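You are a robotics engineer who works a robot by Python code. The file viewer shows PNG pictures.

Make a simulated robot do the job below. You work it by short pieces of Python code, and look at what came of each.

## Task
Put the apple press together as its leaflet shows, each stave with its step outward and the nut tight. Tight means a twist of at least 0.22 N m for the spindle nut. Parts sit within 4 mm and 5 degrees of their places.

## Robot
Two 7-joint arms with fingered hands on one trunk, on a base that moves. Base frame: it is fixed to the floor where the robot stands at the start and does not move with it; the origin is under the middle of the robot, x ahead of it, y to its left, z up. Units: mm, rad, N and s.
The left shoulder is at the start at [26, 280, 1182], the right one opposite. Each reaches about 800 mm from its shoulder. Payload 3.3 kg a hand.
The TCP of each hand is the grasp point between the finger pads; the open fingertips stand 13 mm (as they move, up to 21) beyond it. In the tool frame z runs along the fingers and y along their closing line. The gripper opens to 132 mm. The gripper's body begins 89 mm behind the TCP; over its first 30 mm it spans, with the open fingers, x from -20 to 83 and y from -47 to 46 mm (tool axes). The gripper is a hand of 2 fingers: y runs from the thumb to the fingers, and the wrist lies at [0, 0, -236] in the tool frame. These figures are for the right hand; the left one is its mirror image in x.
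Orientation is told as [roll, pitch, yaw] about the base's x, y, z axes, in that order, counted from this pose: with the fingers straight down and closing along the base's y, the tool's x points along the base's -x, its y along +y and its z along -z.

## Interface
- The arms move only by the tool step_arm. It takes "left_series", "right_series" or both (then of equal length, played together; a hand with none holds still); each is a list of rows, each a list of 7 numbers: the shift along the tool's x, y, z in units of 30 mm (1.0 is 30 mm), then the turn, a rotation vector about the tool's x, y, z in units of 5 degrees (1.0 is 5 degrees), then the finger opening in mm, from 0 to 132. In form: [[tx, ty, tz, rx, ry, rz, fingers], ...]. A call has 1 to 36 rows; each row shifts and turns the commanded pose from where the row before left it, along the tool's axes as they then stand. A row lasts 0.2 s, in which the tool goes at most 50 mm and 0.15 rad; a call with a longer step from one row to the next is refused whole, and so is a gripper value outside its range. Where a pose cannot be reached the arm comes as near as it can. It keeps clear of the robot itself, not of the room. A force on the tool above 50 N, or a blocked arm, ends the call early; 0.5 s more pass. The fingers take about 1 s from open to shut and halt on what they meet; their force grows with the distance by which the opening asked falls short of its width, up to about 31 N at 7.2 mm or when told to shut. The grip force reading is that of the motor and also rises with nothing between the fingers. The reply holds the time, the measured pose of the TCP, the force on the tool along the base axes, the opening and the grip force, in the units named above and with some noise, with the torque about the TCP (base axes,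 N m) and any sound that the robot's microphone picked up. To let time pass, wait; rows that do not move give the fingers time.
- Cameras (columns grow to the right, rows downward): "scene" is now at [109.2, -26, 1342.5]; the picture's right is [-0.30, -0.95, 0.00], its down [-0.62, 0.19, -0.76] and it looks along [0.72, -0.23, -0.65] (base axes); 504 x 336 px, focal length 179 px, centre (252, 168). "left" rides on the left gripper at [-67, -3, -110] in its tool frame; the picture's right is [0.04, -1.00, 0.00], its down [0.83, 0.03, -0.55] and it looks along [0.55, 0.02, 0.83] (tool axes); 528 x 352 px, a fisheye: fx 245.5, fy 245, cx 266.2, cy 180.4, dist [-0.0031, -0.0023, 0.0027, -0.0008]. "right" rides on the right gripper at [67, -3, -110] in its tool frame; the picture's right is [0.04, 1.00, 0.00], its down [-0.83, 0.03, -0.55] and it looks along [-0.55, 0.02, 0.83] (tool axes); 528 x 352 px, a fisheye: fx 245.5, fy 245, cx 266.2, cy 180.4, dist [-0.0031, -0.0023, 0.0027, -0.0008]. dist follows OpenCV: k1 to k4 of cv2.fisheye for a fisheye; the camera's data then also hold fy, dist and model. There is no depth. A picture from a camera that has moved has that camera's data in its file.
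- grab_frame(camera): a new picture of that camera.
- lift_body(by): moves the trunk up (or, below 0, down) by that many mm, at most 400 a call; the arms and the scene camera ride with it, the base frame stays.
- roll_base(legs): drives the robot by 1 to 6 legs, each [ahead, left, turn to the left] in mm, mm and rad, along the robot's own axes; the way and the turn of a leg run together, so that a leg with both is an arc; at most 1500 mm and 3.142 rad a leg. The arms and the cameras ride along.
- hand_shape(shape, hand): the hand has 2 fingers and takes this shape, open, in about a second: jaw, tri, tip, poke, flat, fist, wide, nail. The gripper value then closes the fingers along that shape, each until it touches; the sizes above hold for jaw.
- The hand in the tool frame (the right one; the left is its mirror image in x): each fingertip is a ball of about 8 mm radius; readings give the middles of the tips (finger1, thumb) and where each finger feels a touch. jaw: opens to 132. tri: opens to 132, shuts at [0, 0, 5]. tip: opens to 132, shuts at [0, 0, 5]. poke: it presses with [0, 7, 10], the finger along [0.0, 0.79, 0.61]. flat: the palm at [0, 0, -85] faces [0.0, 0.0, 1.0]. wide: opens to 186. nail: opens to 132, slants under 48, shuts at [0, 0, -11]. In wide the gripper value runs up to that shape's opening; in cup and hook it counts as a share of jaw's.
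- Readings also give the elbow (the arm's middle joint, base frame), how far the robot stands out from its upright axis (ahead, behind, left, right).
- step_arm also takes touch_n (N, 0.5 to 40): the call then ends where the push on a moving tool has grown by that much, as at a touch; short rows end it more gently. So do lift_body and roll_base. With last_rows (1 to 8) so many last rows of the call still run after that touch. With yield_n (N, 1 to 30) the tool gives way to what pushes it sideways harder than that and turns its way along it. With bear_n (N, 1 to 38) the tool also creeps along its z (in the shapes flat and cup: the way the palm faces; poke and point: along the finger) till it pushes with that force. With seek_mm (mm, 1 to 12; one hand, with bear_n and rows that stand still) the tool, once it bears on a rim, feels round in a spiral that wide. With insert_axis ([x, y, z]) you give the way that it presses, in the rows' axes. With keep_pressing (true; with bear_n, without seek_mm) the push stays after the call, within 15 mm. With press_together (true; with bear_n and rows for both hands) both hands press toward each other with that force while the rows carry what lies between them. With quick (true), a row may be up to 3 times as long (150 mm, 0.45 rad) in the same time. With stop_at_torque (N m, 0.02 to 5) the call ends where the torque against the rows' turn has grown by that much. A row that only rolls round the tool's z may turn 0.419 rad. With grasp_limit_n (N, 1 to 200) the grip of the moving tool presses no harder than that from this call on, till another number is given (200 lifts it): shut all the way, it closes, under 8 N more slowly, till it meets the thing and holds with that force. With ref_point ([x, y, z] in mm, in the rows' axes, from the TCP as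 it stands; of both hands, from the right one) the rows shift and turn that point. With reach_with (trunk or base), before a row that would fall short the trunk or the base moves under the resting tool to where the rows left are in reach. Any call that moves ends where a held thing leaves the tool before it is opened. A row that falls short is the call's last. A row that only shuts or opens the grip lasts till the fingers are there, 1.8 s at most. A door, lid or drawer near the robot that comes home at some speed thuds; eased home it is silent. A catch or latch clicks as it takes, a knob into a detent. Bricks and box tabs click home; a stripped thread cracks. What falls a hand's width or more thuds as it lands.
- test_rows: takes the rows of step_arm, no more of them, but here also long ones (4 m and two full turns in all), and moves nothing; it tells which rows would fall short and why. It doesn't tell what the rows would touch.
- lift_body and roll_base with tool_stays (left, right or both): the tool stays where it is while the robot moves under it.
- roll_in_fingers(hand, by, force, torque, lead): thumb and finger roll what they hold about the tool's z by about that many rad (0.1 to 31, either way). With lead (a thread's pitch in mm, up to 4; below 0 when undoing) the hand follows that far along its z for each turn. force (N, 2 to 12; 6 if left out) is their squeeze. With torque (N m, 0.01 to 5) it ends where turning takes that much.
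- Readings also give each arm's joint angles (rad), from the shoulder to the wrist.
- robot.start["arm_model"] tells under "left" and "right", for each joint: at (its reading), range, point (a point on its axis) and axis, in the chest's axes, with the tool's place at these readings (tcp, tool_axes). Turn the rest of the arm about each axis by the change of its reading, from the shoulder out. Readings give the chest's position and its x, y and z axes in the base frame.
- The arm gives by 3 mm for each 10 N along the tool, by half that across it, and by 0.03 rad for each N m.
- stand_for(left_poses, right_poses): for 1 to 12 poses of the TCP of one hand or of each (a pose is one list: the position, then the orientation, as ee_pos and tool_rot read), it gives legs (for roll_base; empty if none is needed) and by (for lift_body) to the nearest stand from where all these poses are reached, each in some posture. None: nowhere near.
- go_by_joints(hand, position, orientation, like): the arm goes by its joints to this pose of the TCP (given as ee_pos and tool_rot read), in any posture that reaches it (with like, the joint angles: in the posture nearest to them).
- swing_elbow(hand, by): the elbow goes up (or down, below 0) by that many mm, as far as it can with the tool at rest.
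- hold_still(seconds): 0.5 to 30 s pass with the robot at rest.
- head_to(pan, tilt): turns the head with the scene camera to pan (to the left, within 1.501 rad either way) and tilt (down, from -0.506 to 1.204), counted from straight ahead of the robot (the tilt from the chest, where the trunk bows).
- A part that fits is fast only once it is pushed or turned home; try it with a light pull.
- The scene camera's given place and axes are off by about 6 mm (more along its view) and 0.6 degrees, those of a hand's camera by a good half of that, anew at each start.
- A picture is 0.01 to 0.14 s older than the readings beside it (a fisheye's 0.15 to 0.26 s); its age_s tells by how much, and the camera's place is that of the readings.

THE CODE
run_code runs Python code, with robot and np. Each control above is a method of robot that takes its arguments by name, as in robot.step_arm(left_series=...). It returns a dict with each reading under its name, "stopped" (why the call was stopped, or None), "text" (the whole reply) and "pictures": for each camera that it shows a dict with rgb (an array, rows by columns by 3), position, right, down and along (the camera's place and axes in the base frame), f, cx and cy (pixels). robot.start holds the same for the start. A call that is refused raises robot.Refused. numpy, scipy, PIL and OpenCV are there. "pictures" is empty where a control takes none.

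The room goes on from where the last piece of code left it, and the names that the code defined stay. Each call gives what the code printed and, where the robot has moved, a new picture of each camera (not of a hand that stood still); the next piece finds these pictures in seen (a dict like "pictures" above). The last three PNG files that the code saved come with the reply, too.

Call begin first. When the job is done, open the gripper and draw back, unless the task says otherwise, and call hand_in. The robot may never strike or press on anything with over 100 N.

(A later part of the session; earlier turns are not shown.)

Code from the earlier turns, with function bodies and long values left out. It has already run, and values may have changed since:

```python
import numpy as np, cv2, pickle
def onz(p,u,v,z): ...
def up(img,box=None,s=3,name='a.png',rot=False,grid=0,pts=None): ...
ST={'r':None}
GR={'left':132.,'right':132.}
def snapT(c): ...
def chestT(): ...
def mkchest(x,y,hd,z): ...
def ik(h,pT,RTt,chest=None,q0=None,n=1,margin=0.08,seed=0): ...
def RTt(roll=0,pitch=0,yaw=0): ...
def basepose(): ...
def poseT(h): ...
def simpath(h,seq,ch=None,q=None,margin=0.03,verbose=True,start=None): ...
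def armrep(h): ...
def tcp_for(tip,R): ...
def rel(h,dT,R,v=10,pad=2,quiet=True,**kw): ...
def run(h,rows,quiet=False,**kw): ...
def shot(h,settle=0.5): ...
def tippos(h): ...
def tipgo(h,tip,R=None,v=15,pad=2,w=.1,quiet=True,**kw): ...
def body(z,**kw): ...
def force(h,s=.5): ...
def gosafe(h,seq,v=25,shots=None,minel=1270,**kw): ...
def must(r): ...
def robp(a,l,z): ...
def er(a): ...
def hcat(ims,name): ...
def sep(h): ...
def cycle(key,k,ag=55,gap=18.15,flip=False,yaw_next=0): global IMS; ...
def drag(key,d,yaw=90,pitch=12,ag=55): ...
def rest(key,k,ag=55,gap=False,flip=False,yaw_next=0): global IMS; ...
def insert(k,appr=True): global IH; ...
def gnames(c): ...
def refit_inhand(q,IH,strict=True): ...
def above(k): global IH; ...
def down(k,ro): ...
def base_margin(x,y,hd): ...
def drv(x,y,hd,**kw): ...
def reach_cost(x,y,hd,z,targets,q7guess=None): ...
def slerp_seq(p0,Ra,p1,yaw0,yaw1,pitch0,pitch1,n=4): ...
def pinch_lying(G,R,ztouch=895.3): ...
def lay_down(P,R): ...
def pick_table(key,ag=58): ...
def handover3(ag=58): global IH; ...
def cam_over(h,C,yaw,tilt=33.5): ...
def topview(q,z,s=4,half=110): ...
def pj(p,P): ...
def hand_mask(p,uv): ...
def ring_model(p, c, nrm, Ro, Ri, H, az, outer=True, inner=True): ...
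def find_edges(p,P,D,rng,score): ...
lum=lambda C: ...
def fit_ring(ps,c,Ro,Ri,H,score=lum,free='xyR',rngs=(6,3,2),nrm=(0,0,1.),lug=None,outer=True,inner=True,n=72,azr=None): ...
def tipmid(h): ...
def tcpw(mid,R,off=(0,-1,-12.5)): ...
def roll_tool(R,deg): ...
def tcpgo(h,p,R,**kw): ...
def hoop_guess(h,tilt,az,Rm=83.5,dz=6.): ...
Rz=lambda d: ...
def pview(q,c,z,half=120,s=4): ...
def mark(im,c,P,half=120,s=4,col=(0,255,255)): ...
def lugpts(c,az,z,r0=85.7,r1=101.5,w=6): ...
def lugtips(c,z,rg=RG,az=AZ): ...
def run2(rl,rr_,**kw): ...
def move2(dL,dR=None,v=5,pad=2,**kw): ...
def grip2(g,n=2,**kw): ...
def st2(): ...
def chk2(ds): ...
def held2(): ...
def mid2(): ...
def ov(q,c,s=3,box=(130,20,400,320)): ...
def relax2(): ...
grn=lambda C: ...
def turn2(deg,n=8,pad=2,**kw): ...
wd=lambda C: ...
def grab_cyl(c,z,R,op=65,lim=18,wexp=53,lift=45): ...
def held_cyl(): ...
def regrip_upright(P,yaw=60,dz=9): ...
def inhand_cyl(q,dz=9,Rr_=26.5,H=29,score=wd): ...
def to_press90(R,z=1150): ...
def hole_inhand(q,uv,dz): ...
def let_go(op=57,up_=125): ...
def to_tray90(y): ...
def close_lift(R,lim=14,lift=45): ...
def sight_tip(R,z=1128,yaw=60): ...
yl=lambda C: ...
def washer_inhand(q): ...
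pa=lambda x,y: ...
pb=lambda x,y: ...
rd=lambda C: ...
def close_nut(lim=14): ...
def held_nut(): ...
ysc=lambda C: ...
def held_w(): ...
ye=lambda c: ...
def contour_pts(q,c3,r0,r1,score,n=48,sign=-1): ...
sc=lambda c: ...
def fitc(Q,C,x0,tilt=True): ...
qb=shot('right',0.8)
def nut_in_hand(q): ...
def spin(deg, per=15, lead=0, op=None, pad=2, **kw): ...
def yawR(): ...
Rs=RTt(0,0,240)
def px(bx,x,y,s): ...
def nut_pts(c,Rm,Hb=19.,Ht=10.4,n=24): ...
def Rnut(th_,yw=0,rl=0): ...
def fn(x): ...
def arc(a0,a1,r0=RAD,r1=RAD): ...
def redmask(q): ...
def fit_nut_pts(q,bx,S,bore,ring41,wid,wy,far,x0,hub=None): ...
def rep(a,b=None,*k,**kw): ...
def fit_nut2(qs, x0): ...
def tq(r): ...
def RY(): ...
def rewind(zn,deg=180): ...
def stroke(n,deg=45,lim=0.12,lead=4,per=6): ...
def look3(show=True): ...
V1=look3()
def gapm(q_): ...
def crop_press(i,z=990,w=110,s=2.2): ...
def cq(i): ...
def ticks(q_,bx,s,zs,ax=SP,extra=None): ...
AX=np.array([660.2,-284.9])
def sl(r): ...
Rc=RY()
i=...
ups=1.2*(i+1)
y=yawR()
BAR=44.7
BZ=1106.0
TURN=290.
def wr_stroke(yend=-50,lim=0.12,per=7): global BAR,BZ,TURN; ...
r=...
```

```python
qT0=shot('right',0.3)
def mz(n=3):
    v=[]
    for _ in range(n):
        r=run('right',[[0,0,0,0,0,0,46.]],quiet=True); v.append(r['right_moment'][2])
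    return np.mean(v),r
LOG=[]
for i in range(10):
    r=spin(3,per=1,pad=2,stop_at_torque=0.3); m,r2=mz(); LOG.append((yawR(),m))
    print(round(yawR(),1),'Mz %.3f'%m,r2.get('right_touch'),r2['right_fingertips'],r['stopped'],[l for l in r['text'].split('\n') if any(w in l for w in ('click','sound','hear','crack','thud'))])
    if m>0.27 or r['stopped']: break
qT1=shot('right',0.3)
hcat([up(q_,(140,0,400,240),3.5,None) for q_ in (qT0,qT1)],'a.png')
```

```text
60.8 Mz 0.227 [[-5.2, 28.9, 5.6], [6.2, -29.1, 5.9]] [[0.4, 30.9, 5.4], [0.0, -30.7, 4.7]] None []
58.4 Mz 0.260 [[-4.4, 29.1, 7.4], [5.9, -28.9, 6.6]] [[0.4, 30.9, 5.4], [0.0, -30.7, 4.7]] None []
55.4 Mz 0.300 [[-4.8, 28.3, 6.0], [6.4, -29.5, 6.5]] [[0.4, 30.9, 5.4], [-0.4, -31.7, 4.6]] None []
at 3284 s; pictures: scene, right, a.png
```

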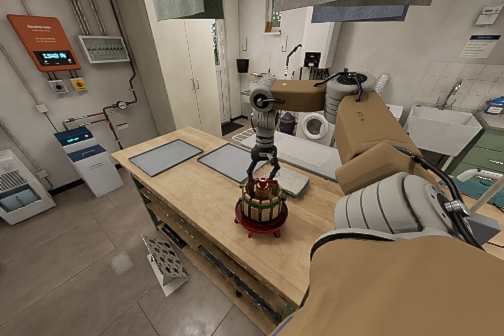

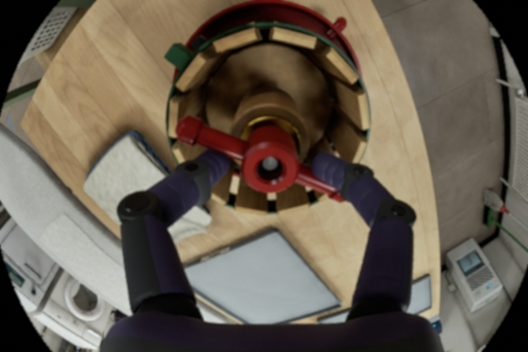

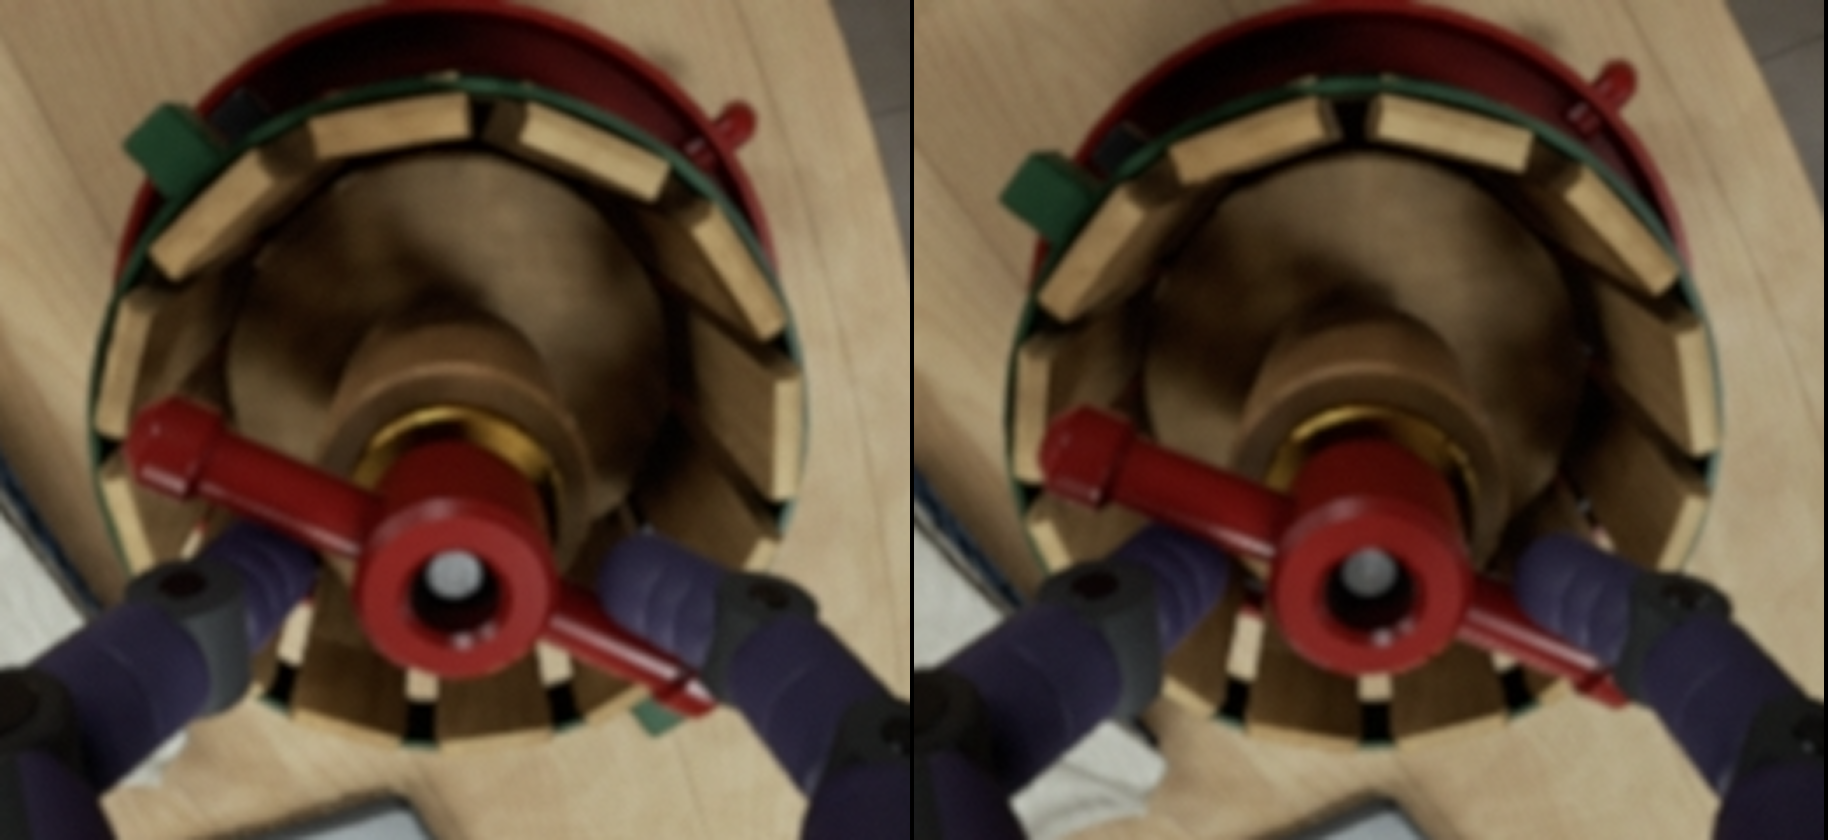

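```python
for i in range(3):
    r=spin(2,per=1,pad=2,stop_at_torque=0.3); m,r2=mz(4); LOG.append((yawR(),m))
    print(round(yawR(),1),'Mz %.3f'%m,r['stopped'],[l for l in r['text'].split('\n') if any(w in l for w in ('click','sound','hear','crack','thud'))])
    if m>0.34 or r['stopped']: break
qT2=shot('right',0.3); YT=yawR()
must(spin(-20,per=4,pad=2)); m0,_=mz(6); print('zero %.3f'%m0)
must(tipgo('right',np.r_[AX,1130],RY(),v=8))
hcat([up(q_,(140,0,400,240),3.5,None) for q_ in (qT1,qT2)],'a.png')
```

```text
53.3 Mz 0.333 None []
51.3 Mz 0.348 None []
zero 0.003
at 3295 s; pictures: scene, right, a.png
```

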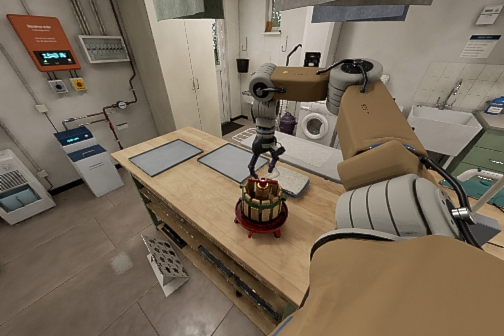

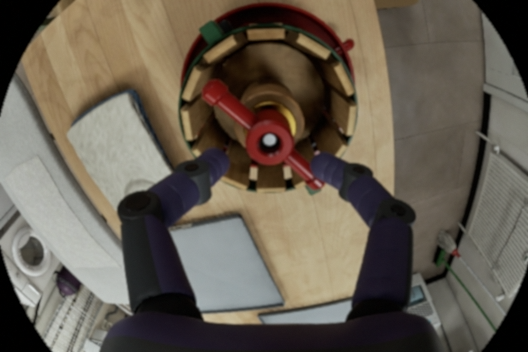

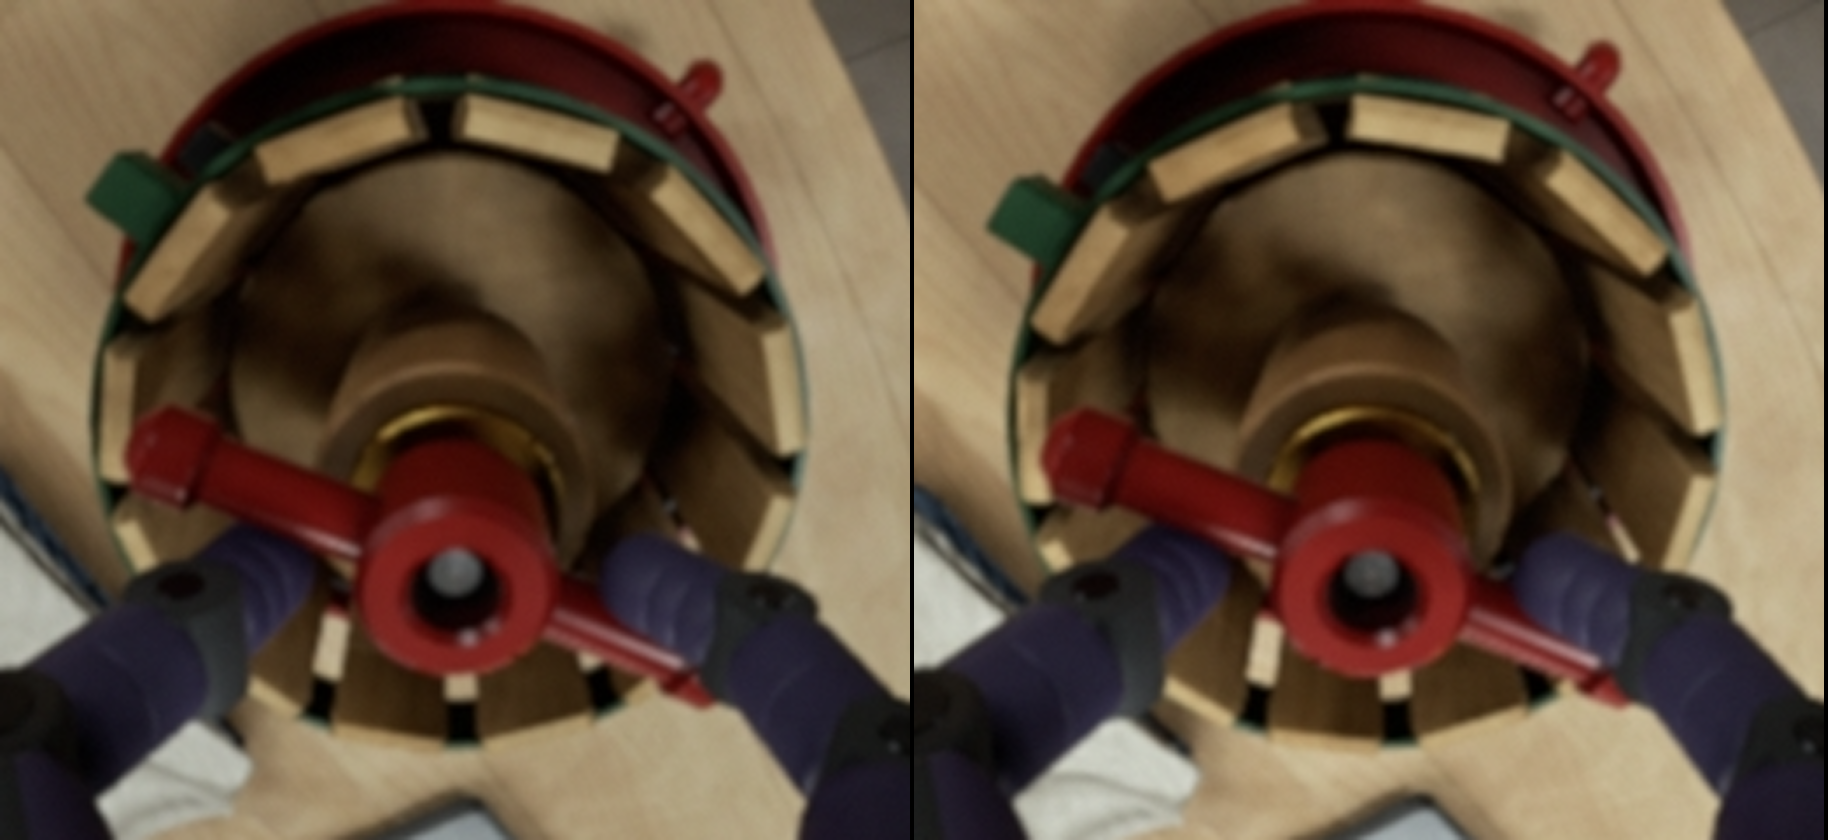

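```python
y=yawR(); must(spin(-(240-y),per=20,pad=2))
V2=look3()
xx_,n_,res=fit_nut2(V2[:2],np.r_[AX,1097,(YT+90-20)%180,0,0]); print(np.round(xx_,2),n_,res,(YT+90-20)%180)
print([gapm(q_) for q_ in (V1[0],V2[0],V1[2],V2[2])])
ims=[]
for q_ in (V1[2],V2[2]):
    u,v=pj(q_,np.r_[AX,1088])[0]; bx=(int(u)-60,int(v)-45,int(u)+60,int(v)+45); ims.append(up(q_,bx,8,None))
hcat(ims,'a.png')
```

```text
[ 659.76 -285.59 1096.86  119.83    0.05    0.01] [34, 51] 0.5925131178446514 121.22465053718719
[(np.float64(1137.8), np.float64(-2.4), np.float64(1104.2)), (np.float64(1135.9), np.float64(-2.1), np.float64(1103.5)), (np.float64(1126.1), np.float64(0.0), np.float64(1103.7)), (np.float64(1127.4), np.float64(0.7), np.float64(1103.7))]
at 3309 s; pictures: scene, right, a.png
```

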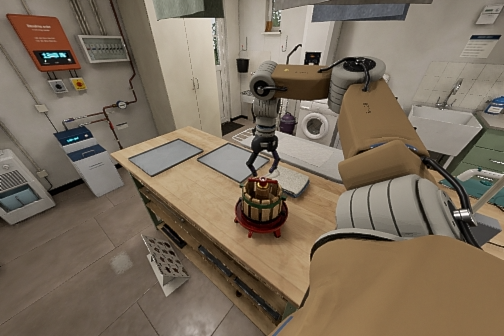

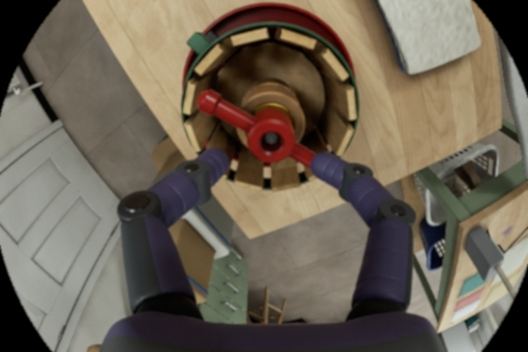

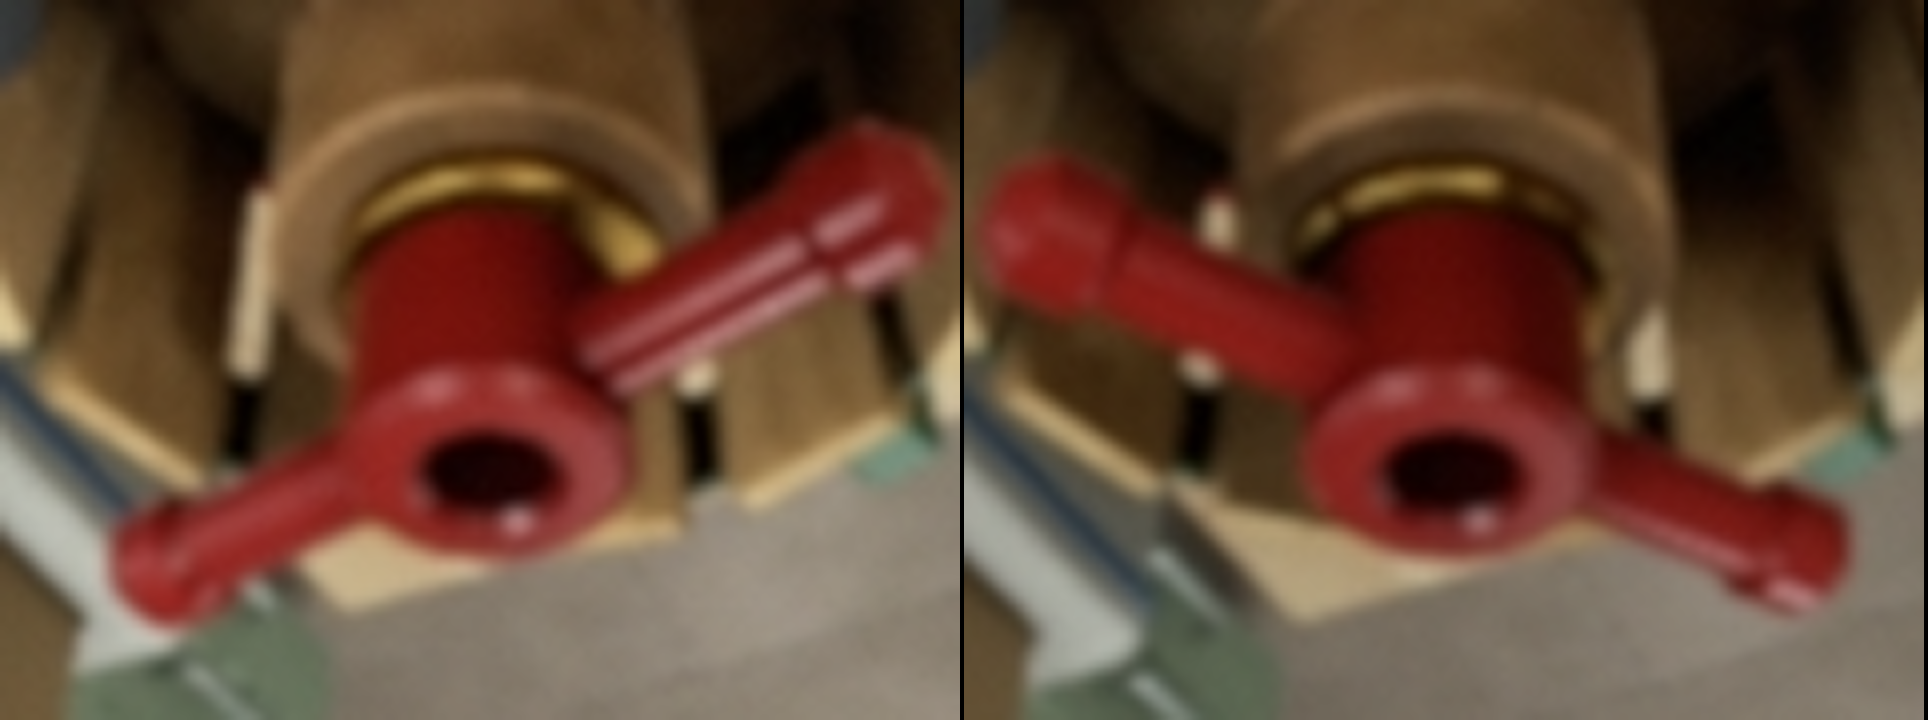

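```python
must(tipgo('right',np.r_[AX,1165],Rs,v=10))
must(spin(180,per=20,pad=2)); armrep('right')
print(robot.start['arm_model']['right'])
```

```text
q [ 2.47  1.   -2.51  1.47 -1.49  0.45  0.8 ] elbow [ 648. -494. 1479.] chest z 1355.6
{'at': [2.73266, -0.21363, -2.54731, 1.10759, -1.36537, 1.48842, 0.82903], 'range': [[-1.15192, 2.96706], [-0.40143, 2.56563], [-2.56563, 2.56563], [0.03491, 2.51327], [-1.46608, 1.46608], [-2.00713, 2.00713], [-3.00197, 3.00197]], 'point': [[15.7, -214.6, 0.8], [15.7, -280.6, 0.8], [49.3, -262.1, 79.2], [148.1, -203.5, 250.0], [309.5, -89.3, 280.5], [361.7, -137.0, 276.5], [363.6, -137.0, 221.6]], 'axis': [[0.0, -1.0, -0.0003], [0.919, 0.0001, -0.3943], [0.3854, 0.2118, 0.8981], [-0.5839, 0.8096, 0.0596], [0.0255, -0.0551, 0.9982], [0.6753, 0.7371, 0.0234], [0.0353, -0.0006, -0.9994]], 'slides': [False, False, False, False, False, False, False], 'tcp': [370.0, -137.1, 40.3], 'tool_axes': [[-0.9994, 0.0002, -0.0353], [0.0002, 1.0, -0.0006], [0.0353, -0.0006, -0.9994]]}
at 3312 s; pictures: scene, right
```

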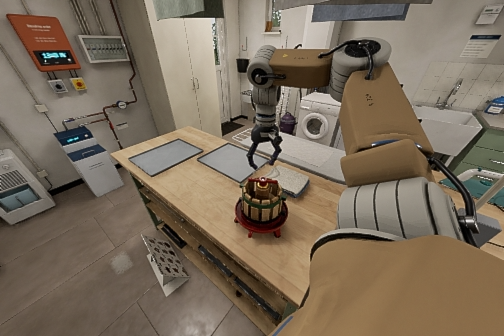

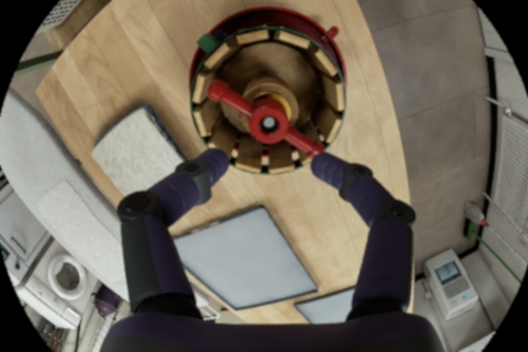

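```python
def Rleaf(phi,tau,sgn=1):
    t=np.radians(tau); z=np.sin(t)*er(phi)-np.cos(t)*np.array([0,0,1.]); y=sgn*(np.cos(t)*er(phi)+np.sin(t)*np.array([0,0,1.])); return np.c_[np.cross(y,z),y,z]
Ppick=np.array([340,440,272.])+20*Rleaf(-7,30)[:,2]; Pplace=np.array([660,114,1152.])+20*Rleaf(180,30)[:,2]
lim=np.array(robot.start['arm_model']['right']['range'])
def marg(q): return np.min(np.minimum(q-lim[:,0],lim[:,1]-q))
q_now=np.array(ST['r']['right_joint angles'])
print('pick')
for hd in (0,25,45):
  for (a,l) in ((400,-280),(450,-200),(480,-300),(420,-400)):
    for cz in (730,):
        b=Ppick[:2]-(Rz(hd)@[a,l,0])[:2]
        e,q,pts=ik('right',tcp_for(Ppick,Rleaf(-7,30)),Rleaf(-7,30),mkchest(b[0],b[1],hd,cz),q0=np.array([1.2,.8,-1.8,1.2,-.8,.4,1.5]),margin=.1)[0]
        print(hd,a,l,np.round(b),'bm',round(base_margin(b[0],b[1],hd)),'e',round(e,1),np.round(q,2),'elb',pts[3].round())
print('place')
for hd in (0,45,70,90):
  for (bx0,l) in ((130,-100),(130,-250),(130,-400),(130,100),(130,300)):
        b=np.array([bx0,114+l])
        e,q,pts=ik('right',tcp_for(Pplace,Rleaf(180,30)),Rleaf(180,30),mkchest(b[0],b[1],hd,1400),q0=q_now,margin=.1)[0]
        if e<3: print(hd,np.round(b),'e',round(e,1),np.round(q,2),'elb',pts[3].round())
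```

```text
pick
0 400 -280 [-50. 719.] bm 62 e 0.3 [ 0.97  0.79 -1.68  1.87 -0.73 -0.98  2.37] elb [156. 251. 602.]
0 450 -200 [-100.  639.] bm 102 e 0.0 [ 1.03  0.47 -1.63  1.58 -0.93 -0.94  2.52] elb [155. 253. 589.]
0 480 -300 [-130.  739.] bm 144 e 0.0 [ 1.06  0.71 -1.66  1.55 -0.69 -0.74  2.22] elb [ 99. 289. 613.]
0 420 -400 [-70. 839.] bm 97 e 0.0 [ 0.98  1.08 -1.7   1.75 -0.45 -0.66  2.01] elb [ 85. 315. 637.]
25 400 -280 [-131.  524.] bm 56 e 0.1 [ 0.43  0.44 -0.72  1.68 -1.37 -1.45  2.59] elb [174. 237. 494.]
25 450 -200 [-142.  430.] bm 55 e 0.0 [ 0.84  0.23 -1.21  1.29 -1.33 -1.23  2.89] elb [216. 242. 546.]
25 480 -300 [-212.  508.] bm 134 e 0.0 [ 1.05  0.5  -1.55  1.37 -1.06 -0.89  2.82] elb [187. 257. 599.]
25 420 -400 [-200.  624.] bm 136 e 0.2 [ 1.    0.89 -1.61  1.69 -0.87 -0.89  2.69] elb [182. 262. 619.]
45 400 -280 [-131.  354.] bm 35 e 0.0 [ 0.36  0.19 -0.42  1.5  -1.36 -1.76  2.62] elb [203. 230. 471.]
45 450 -200 [-110.  262.] bm 4 e 0.1 [ 0.74  0.05 -0.86  1.03 -1.28 -1.52  2.88] elb [248. 233. 528.]
45 480 -300 [-202.  312.] bm 100 e 0.0 [ 0.84  0.31 -1.02  1.09 -1.23 -1.23  2.83] elb [217. 239. 553.]
45 420 -400 [-230.  425.] bm 142 e 0.0 [ 0.65  0.66 -0.9   1.48 -1.34 -1.19  2.9 ] elb [212. 243. 547.]
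place
70 [ 130 -136] e 1.0 [ 1.82  0.62 -2.47  0.76 -1.37  1.18 -0.33] elb [ 630.  -34. 1442.]
70 [130 414] e 0.3 [ 0.72  2.14 -1.71  1.36 -1.37  0.82 -1.32] elb [ 614.  163. 1498.]
90 [130  14] e 0.2 [ 0.95  2.05 -1.3   1.78 -1.37  0.71 -0.26] elb [ 682.  -50. 1470.]
90 [130 214] e 0.2 [ 1.    2.43 -1.76  1.71 -1.36  0.72 -0.87] elb [ 622.   62. 1504.]
at 3312 s; pictures: none, as the robot has not moved
```

```python
res=[]
for tau in (18,28):
  for cz in (1380,1470):
    for hd in (30,50,70,90):
      for l in (-300,-200,-100,0,100,200):
        ch=mkchest(145,114+l,hd,cz); ms=[]; q0=q_now; ok=True
        for P_,t_ in ((Pplace+[-60,0,110],10),(Pplace+[-85,0,40],12),(Pplace,tau)):
            e,q,pts=ik('right',tcp_for(P_,Rleaf(180,t_)),Rleaf(180,t_),ch,q0=q0,margin=.12)[0]; q0=q; ms.append((e,marg(q),pts[3][2]))
        ms=np.array(ms); res.append((round(ms[:,0].max(),1),tau,cz,hd,l,np.round(q,2),pts[3].round(),ms[:,2].max().round()))
for r_ in sorted(res,key=lambda r:(r[0]>1.5,-r[1],r[7]))[:22]: print(r_)
```

```text
(np.float64(0.2), 28, 1380, 70, -200, array([ 2.12,  0.92, -2.45,  1.34, -1.23,  0.9 ,  0.  ]), array([ 683.,  -73., 1462.]), np.float64(1547.0))
(np.float64(0.2), 28, 1380, 50, 0, array([ 2.13,  0.86, -2.45,  1.47, -1.31,  0.87, -0.25]), array([ 652.,  -44., 1471.]), np.float64(1553.0))
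(np.float64(0.3), 28, 1380, 50, -100, array([ 1.97,  0.52, -2.45,  1.13, -1.21,  1.08, -0.19]), array([ 633.,  -42., 1464.]), np.float64(1563.0))
(np.float64(0.1), 28, 1470, 70, -200, array([ 1.87,  0.92, -2.45,  1.31, -0.96,  0.82,  0.08]), array([ 688.,  -60., 1507.]), np.float64(1590.0))
(np.float64(0.1), 28, 1470, 50, 0, array([ 1.89,  0.86, -2.45,  1.42, -1.06,  0.77, -0.19]), array([ 663.,  -31., 1514.]), np.float64(1594.0))
(np.float64(0.1), 28, 1470, 50, -100, array([ 1.77,  0.53, -2.45,  1.09, -0.97,  0.98, -0.08]), array([ 641.,  -36., 1502.]), np.float64(1606.0))
(np.float64(1.1), 28, 1470, 30, 100, array([ 1.67,  0.37, -2.45,  0.82, -1.35,  1.03, -0.73]), array([ 589.,   46., 1478.]), np.float64(1612.0))
(np.float64(0.0), 18, 1380, 70, -300, array([ 1.98,  0.56, -2.45,  1.01, -1.16,  0.94,  0.09]), array([ 630.,  -80., 1463.]), np.float64(1546.0))
(np.float64(0.2), 18, 1380, 70, -200, array([ 2.22,  0.95, -2.45,  1.56, -1.19,  0.68,  0.19]), array([ 683.,  -88., 1477.]), np.float64(1547.0))
(np.float64(0.2), 18, 1380, 50, 0, array([ 2.25,  0.93, -2.44,  1.72, -1.24,  0.66, -0.03]), array([ 647.,  -70., 1484.]), np.float64(1553.0))
(np.float64(0.3), 18, 1380, 50, -100, array([ 2.1 ,  0.6 , -2.42,  1.42, -1.08,  0.82,  0.08]), array([ 634.,  -71., 1490.]), np.float64(1563.0))
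(np.float64(0.2), 18, 1380, 30, 100, array([ 2.09,  0.54, -2.45,  1.38, -1.2 ,  0.84, -0.35]), array([ 575.,  -16., 1491.]), np.float64(1566.0))
(np.float64(0.2), 18, 1380, 30, 0, array([ 1.97,  0.22, -2.45,  1.06, -1.15,  1.02, -0.27]), array([ 564.,  -22., 1474.]), np.float64(1567.0))
(np.float64(0.0), 18, 1470, 30, 200, array([ 1.92,  0.82, -2.45,  1.43, -1.16,  0.6 , -0.52]), array([ 583.,   11., 1524.]), np.float64(1588.0))
(np.float64(0.1), 18, 1470, 70, -200, array([ 1.97,  0.95, -2.45,  1.53, -0.97,  0.56,  0.22]), array([ 690.,  -72., 1523.]), np.float64(1590.0))
(np.float64(0.3), 18, 1470, 70, -300, array([ 1.78,  0.58, -2.45,  1.01, -0.91,  0.84,  0.22]), array([ 638.,  -74., 1504.]), np.float64(1592.0))
(np.float64(0.1), 18, 1470, 50, 0, array([ 1.99,  0.93, -2.45,  1.67, -1.03,  0.51, -0.01]), array([ 661.,  -54., 1529.]), np.float64(1594.0))
(np.float64(0.2), 18, 1470, 50, -200, array([ 1.68,  0.19, -2.45,  0.73, -1.01,  1.  , -0.01]), array([ 590.,  -52., 1483.]), np.float64(1597.0))
(np.float64(0.1), 18, 1470, 50, -100, array([ 1.88,  0.6 , -2.42,  1.38, -0.92,  0.68,  0.11]), array([ 646.,  -57., 1527.]), np.float64(1606.0))
(np.float64(0.2), 18, 1470, 30, 0, array([ 1.78,  0.23, -2.45,  1.03, -0.98,  0.88, -0.19]), array([ 576.,  -18., 1509.]), np.float64(1612.0))
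(np.float64(0.2), 18, 1470, 30, 100, array([ 1.87,  0.55, -2.45,  1.34, -1.02,  0.71, -0.29]), array([ 591.,   -9., 1527.]), np.float64(1612.0))
(np.float64(131.8), 28, 1380, 30, -300, array([ 1.65, -0.22, -2.45,  0.31, -0.16,  1.5 ,  0.81]), array([ 494., -195., 1374.]), np.float64(1499.0))
at 3312 s; pictures: none, as the robot has not moved
```

```python
Rp=RTt(0,0,10)
simpath('right',[(robp(400,-300,1190),Rp)])
gosafe('right',[(robp(400,-300,1190),Rp)],v=20)
drv(40,-480,90); drv(-40,-200,45); drv(-100,100,0)
robot.head_to(pan=0.5,tilt=0.9)
print(basepose(),ST['r']['stands out'] if 'stands out' in ST['r'] else '')
```

```text
[ 437. -240. 1190.] err 0.0 [ 2.25  0.59 -2.11  1.69 -1.38  0.53  2.39] elb [ 558. -412. 1505.]
right t 3315.1 pos [ 436.5 -240.3 1190.1] F [-0.2 -0.1 -0.8] M [ 0.01 -0.02  0.03] w 45.9 gf 0.1 STOP: None
   q [ 2.31  0.58 -2.19  1.74 -1.31  0.55  2.44] elbow [ 556. -420. 1517.] chest z 1357.5
base [  37.3 -481.9   89.8] STOP None
base [ -39.7 -201.4   44.7] STOP None
base [-98.8 104.4   0.1] STOP None
(np.float64(-98.82093853594475), np.float64(104.389042082371), np.float64(0.0950793895758582)) [466.0, 307.0, 484.0, 496.0]
at 3329 s; pictures: scene, right, left
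```

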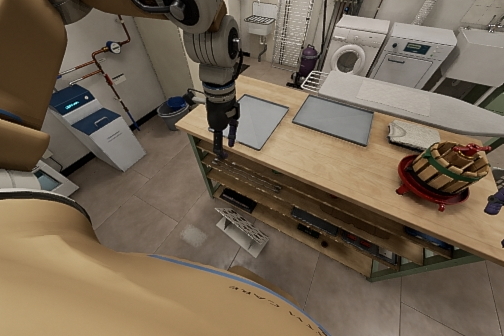

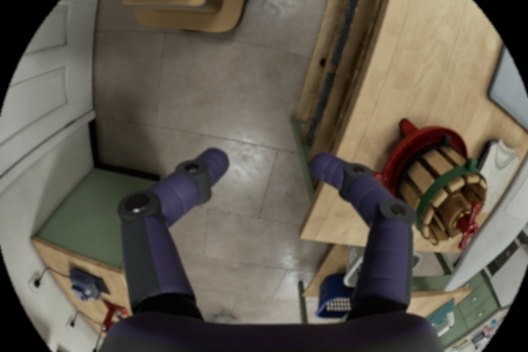

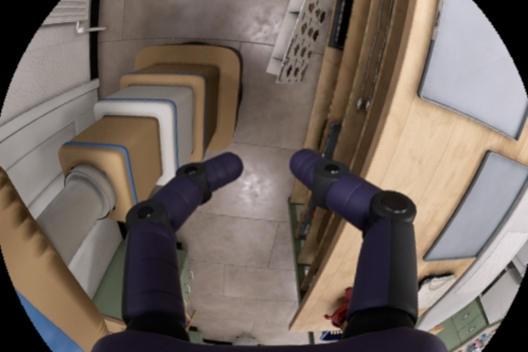

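```python
qs=snapT('scene')
for nm,uv in dict(soft1=(122,172),soft2=(145,154),soft3=(95,152),unit1=(68,197),unit2=(80,187),bucket=(175,130),leg=(213,196)).items(): print(nm,np.round(onz(qs,*uv,0)))
robot.head_to(pan=1.45,tilt=0.5); qs2=snapT('scene')
hcat([up(qs,None,1.9,None),up(qs2,None,1.9,None)],'a.png')
```

```text
soft1 [ 318. 1885.    0.]
soft2 [ 614. 1880.    0.]
soft3 [ 359. 2411.    0.]
unit1 [-124. 2075.    0.]
unit2 [  -4. 2087.    0.]
bucket [1091. 1879.    0.]
leg [547. 875.   0.]
at 3330 s; pictures: scene, a.png
```

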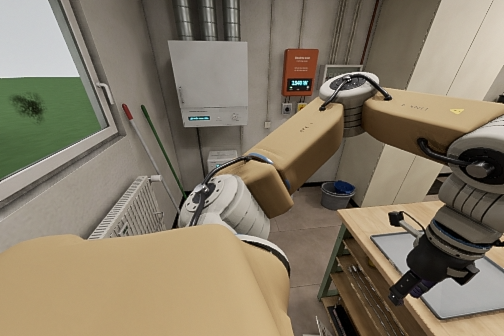

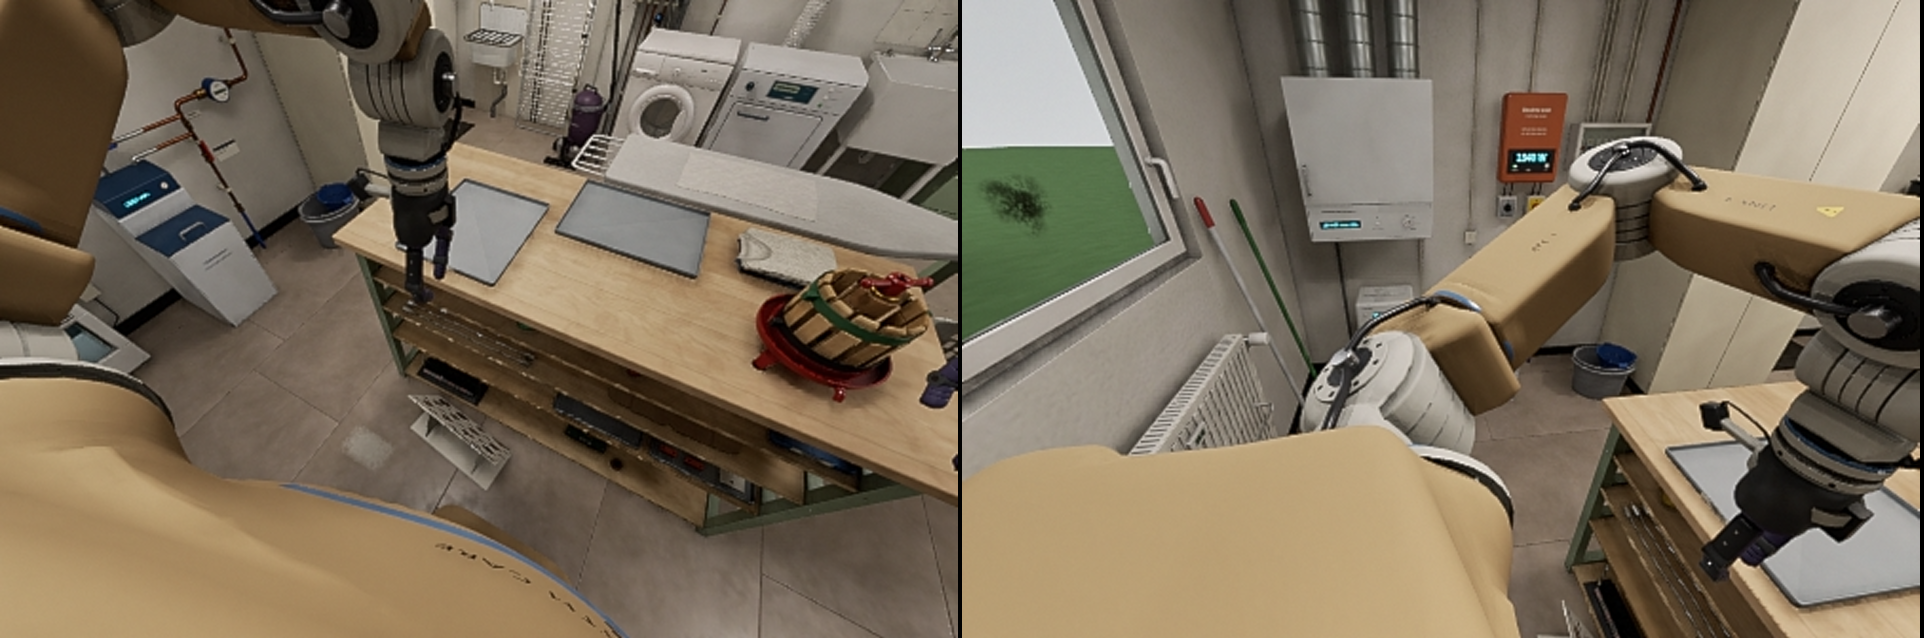

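```python
drv(-100,690,0); robot.head_to(pan=-0.5,tilt=1.0)
print(basepose(),tippos('right')[0],tippos('left')[0],ST['r']['stands out']); armrep('right'); armrep('left')
qa=shot('right',0.6); qs=snapT('scene')
hcat([up(qa,None,1.8,None),up(qs,None,1.885,None)],'a.png')
```

```text
base [-101.3  687.2   -0. ] STOP None
(np.float64(-101.33002925274783), np.float64(687.2082545863642), np.float64(-0.04666528262576389)) [ 299.2   384.37 1184.7 ] [ 251.36  924.05 1154.9 ] [466.0, 307.0, 483.0, 497.0]
   q [ 2.31  0.58 -2.19  1.74 -1.31  0.55  2.43] elbow [ 121.  263. 1518.] chest z 1358.1
   q [ 2.06  0.59 -1.78  2.02 -1.46  0.38  0.01] elbow [ 150. 1110. 1474.] chest z 1358.1
at 3337 s; pictures: scene, right, left, a.png
```

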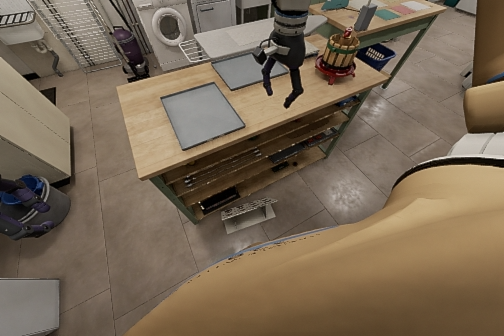

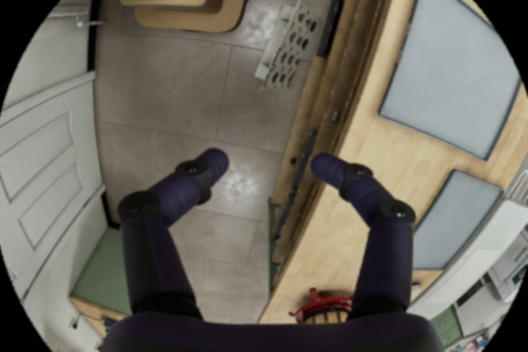

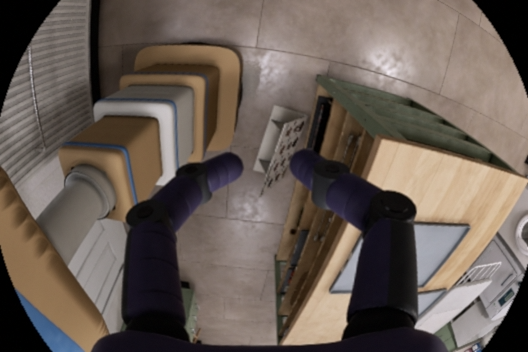

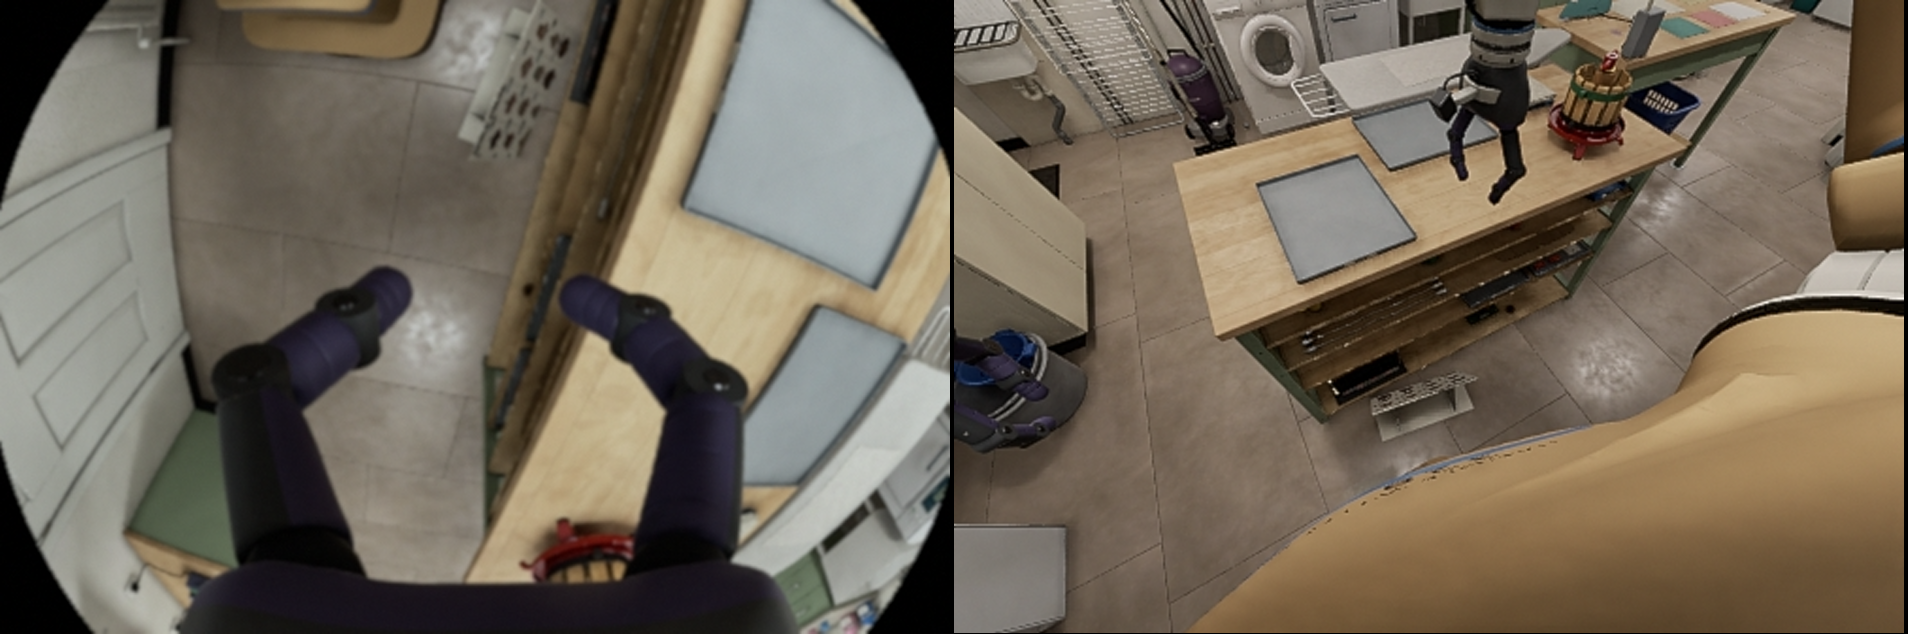

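```python
body(1050,touch_n=8); print(tippos('right')[0],tippos('left')[0],ST['r']['stands out'],ST['r']['chest axes'],ST['r']['stopped'])
if not ST['r']['stopped']:
    body(750,touch_n=8); print(tippos('right')[0],tippos('left')[0],ST['r']['stands out'],ST['r']['chest axes'],ST['r']['stopped'])
armrep('right'); armrep('left')
```

```text
chest [ -77.47  686.53 1050.9 ] STOP None
[298.75 384.97 876.3 ] [250.03 924.03 845.8 ] [466.0, 307.0, 489.0, 511.0] [[0.9665, -0.2406, -0.0897], [0.2416, 0.9704, 0.0002], [0.087, -0.0219, 0.996]] None
chest [-14.82 687.74 749.2 ] STOP None
[298.45 384.9  575.8 ] [248.21 925.94 544.6 ] [465.0, 307.0, 502.0, 538.0] [[0.8934, -0.2224, -0.3903], [0.2416, 0.9704, 0.0003], [0.3787, -0.0945, 0.9207]] None
   q [ 2.71  0.79 -1.93  2.14 -1.46  0.52  2.67] elbow [169. 217. 887.] chest z 749.2
   q [ 2.48  0.68 -1.62  2.42 -1.46  0.46  0.35] elbow [ 216. 1132.  860.] chest z 749.2
at 3376 s; pictures: scene, right, left
```

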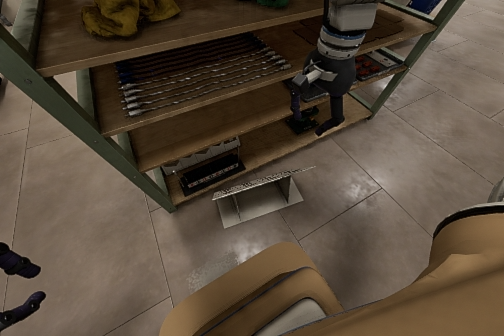

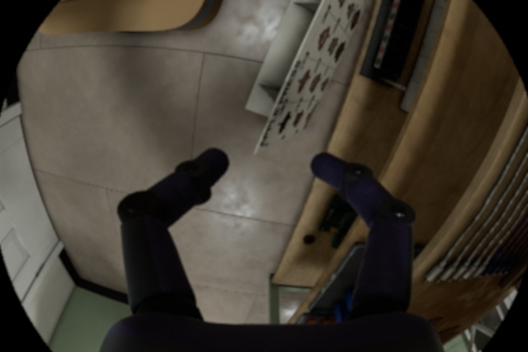

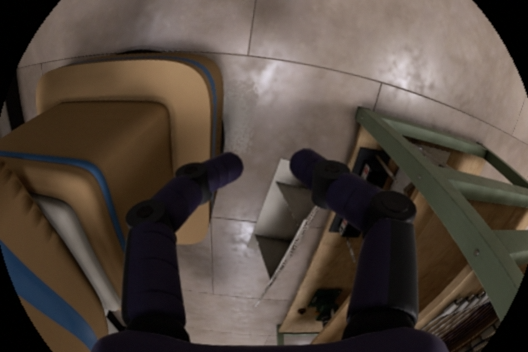

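```python
R1_=RTt(0,0,-80)
simpath('right',[(np.array([300,520,520.]),R1_),(tcp_for(Ppick-90*Rleaf(-7,30)[:,2],Rleaf(-7,30)),Rleaf(-7,30)),(tcp_for(Ppick,Rleaf(-7,30)),Rleaf(-7,30))])
qa=shot('right',0.6); qs=snapT('scene'); ql=shot('left',0.6)
gosafe('right',[(np.array([300,600,540.]),R1_)],v=20,minel=500)
qb=shot('right',0.8)
up(qb,None,3,'a.png'); up(qs,(190,145,340,240),9,'b.png')
```

```text
[300. 520. 520.] err 9.5 [ 2.33  0.41 -1.7   2.01 -1.44  0.34  2.97] elb [261. 318. 839.]
[303. 445. 337.] err 36.5 [ 1.25  0.78 -1.41  2.26 -1.44 -1.13  2.97] elb [174. 223. 597.]
[348. 439. 259.] err 5.5 [ 1.24  0.72 -1.59  1.9  -0.76 -1.12  2.38] elb [175. 235. 585.]
Traceback (most recent call last):
  File "code296", line 5, in <module>
    gosafe('right',[(np.array([300,600,540.]),R1_)],v=20,minel=500)
    ~~~~~~^^^^^^^^^^^^^^^^^^^^^^^^^^^^^^^^^^^^^^^^^^^^^^^^^^^^^^^^^
  File "code44", line 6, in gosafe
    if 'every row' not in t: raise Halt('NOT REACHABLE %s %s'%(np.round(p),t))
                             ^^^^^^^^^^^^^^^^^^^^^^^^^^^^^^^^^^^^^^^^^^^^^^^^^
Halt: NOT REACHABLE [300. 600. 540.] right hand would fall short: row 2 (row 2: joint 5, 7 at its end (1 is at the shoulder); short by 95.0 mm and 0.0 rad; another posture of the arm reaches the last pose; with reach_with the robot looks for a place from which the rows are in reach)
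at 3377 s; pictures: scene
```

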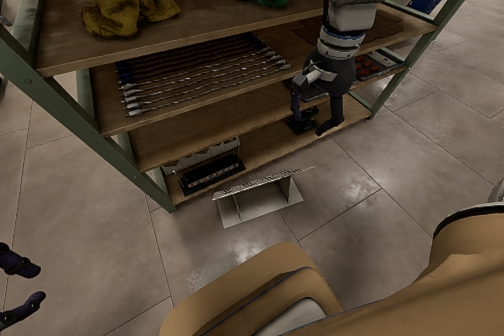

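```python
c0=chestT(); print(c0)
def chest_at(x,y,hd,c0=c0,b0=basepose()):
    Rd=Rz(hd-b0[2]); return (Rd@(c0[0]-np.r_[b0[0],b0[1],0])+[x,y,0],Rd@c0[1])
Rk=Rleaf(-7,30)
for b in ((-180,690,0),(-160,780,0),(-150,800,-15),(-130,900,-20),(-170,720,-10)):
    ch=chest_at(*b); print(b,'bm',round(base_margin(*b)))
    st=(Rz(b[2])@(poseT('right')[0]-np.r_[basepose()[:2],0])+[b[0],b[1],0],Rz(b[2])@poseT('right')[1])
    simpath('right',[(tcp_for(Ppick-90*Rk[:,2],Rk),Rk),(tcp_for(Ppick,Rk),Rk),(tcp_for(Ppick+[-30,0,60],Rleaf(-7,15)),Rleaf(-7,15))],ch=ch,start=st)
```

```text
(array([-14.82, 687.74, 749.2 ]), array([[ 0.92,  0.  ,  0.39],
       [-0.  ,  1.  , -0.  ],
       [-0.39,  0.  ,  0.92]]))
(-180, 690, 0) bm 187
[303. 445. 337.] err 7.0 [ 1.54  0.65 -1.6   1.99 -1.34 -0.94  2.94] elb [148. 258. 640.]
[348. 439. 259.] err 0.1 [ 1.42  0.62 -1.69  1.61 -0.73 -0.88  2.35] elb [136. 264. 609.]
[319. 439. 319.] err 0.0 [ 1.55  0.61 -1.46  1.67 -1.34 -0.59  2.66] elb [156. 268. 642.]
(-160, 780, 0) bm 179
[303. 445. 337.] err 0.2 [ 1.91  0.94 -2.19  2.12 -0.72 -0.84  2.62] elb [130. 279. 716.]
[348. 439. 259.] err 0.0 [ 1.71  0.8  -2.22  1.72 -0.4  -0.7   2.38] elb [150. 308. 672.]
[319. 439. 319.] err 0.2 [ 1.93  0.84 -2.1   1.83 -0.9  -0.39  2.61] elb [154. 300. 722.]
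(-150, 800, -15) bm 208
[303. 445. 337.] err 0.1 [ 1.92  0.59 -2.13  1.86 -0.71 -0.65  2.53] elb [ 84. 300. 716.]
[348. 439. 259.] err 0.0 [ 1.73  0.44 -2.17  1.43 -0.47 -0.51  2.32] elb [101. 336. 662.]
[319. 439. 319.] err 0.1 [ 1.91  0.45 -2.06  1.5  -0.89 -0.22  2.47] elb [111. 333. 715.]
(-130, 900, -20) bm 223
[303. 445. 337.] err 0.1 [ 1.92  0.75 -2.14  1.73 -0.55 -0.45  2.17] elb [ 22. 354. 718.]
[348. 439. 259.] err 0.0 [ 1.71  0.53 -2.15  1.28 -0.38 -0.3   2.07] elb [ 61. 397. 661.]
[319. 439. 319.] err 0.1 [ 1.92  0.52 -2.1   1.33 -0.81 -0.07  2.19] elb [ 76. 397. 717.]
(-170, 720, -10) bm 210
[303. 445. 337.] err 0.1 [ 1.93  0.41 -2.14  1.88 -0.89 -0.71  2.88] elb [137. 288. 717.]
[348. 439. 259.] err 0.0 [ 1.75  0.31 -2.21  1.46 -0.58 -0.6   2.58] elb [139. 313. 664.]
[319. 439. 319.] err 0.1 [ 1.92  0.35 -2.07  1.54 -0.94 -0.27  2.7 ] elb [145. 304. 716.]
at 3377 s; pictures: none, as the robot has not moved
```

```python
drv(-140,850,-15); robot.head_to(pan=-0.4,tilt=0.55)
R1_=RTt(0,0,-97)
simpath('right',[(np.array([300,560,520.]),R1_),(np.array([280,440,470.]),Rleaf(-7,15))])
gosafe('right',[(np.array([300,560,520.]),R1_)],v=20,minel=500)
qb=shot('right',0.8); qs=snapT('scene')
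gosafe('right',[(np.array([270,440,460.]),Rleaf(-7,18))],v=20,minel=500)
qc=shot('right',0.8)
hcat([up(qb,(130,0,400,352),3,None),up(qc,(130,0,400,352),3,None)],'a.png'); up(qs,None,3,'b.png')
```

```text
base [-135.7  846.6  -14.8] STOP None
[300. 560. 520.] err 0.0 [ 2.42  0.24 -1.99  1.54 -1.28  0.45  2.7 ] elb [131. 442. 859.]
[280. 440. 470.] err 0.0 [ 2.38  0.73 -2.09  1.93 -1.11 -0.02  2.6 ] elb [ 54. 327. 824.]
right t 3383.8 pos [301.9 558.5 519.1] F [ 0.6 -0.3 -0.7] M [0.   0.02 0.  ] w 45.9 gf 0.1 STOP: None
   q [ 2.47  0.23 -2.07  1.57 -1.2   0.48  2.75] elbow [126. 443. 871.] chest z 748.7
right t 3387.2 pos [270.1 437.4 459.8] F [0.5 0.5 0.7] M [ 0.04 -0.    0.01] w 45.9 gf 0.0 STOP: None
   q [ 2.38  0.79 -2.11  2.05 -1.08 -0.14  2.64] elbow [ 40. 317. 821.] chest z 749.2
at 3388 s; pictures: scene, right, left, a.png, b.png
```

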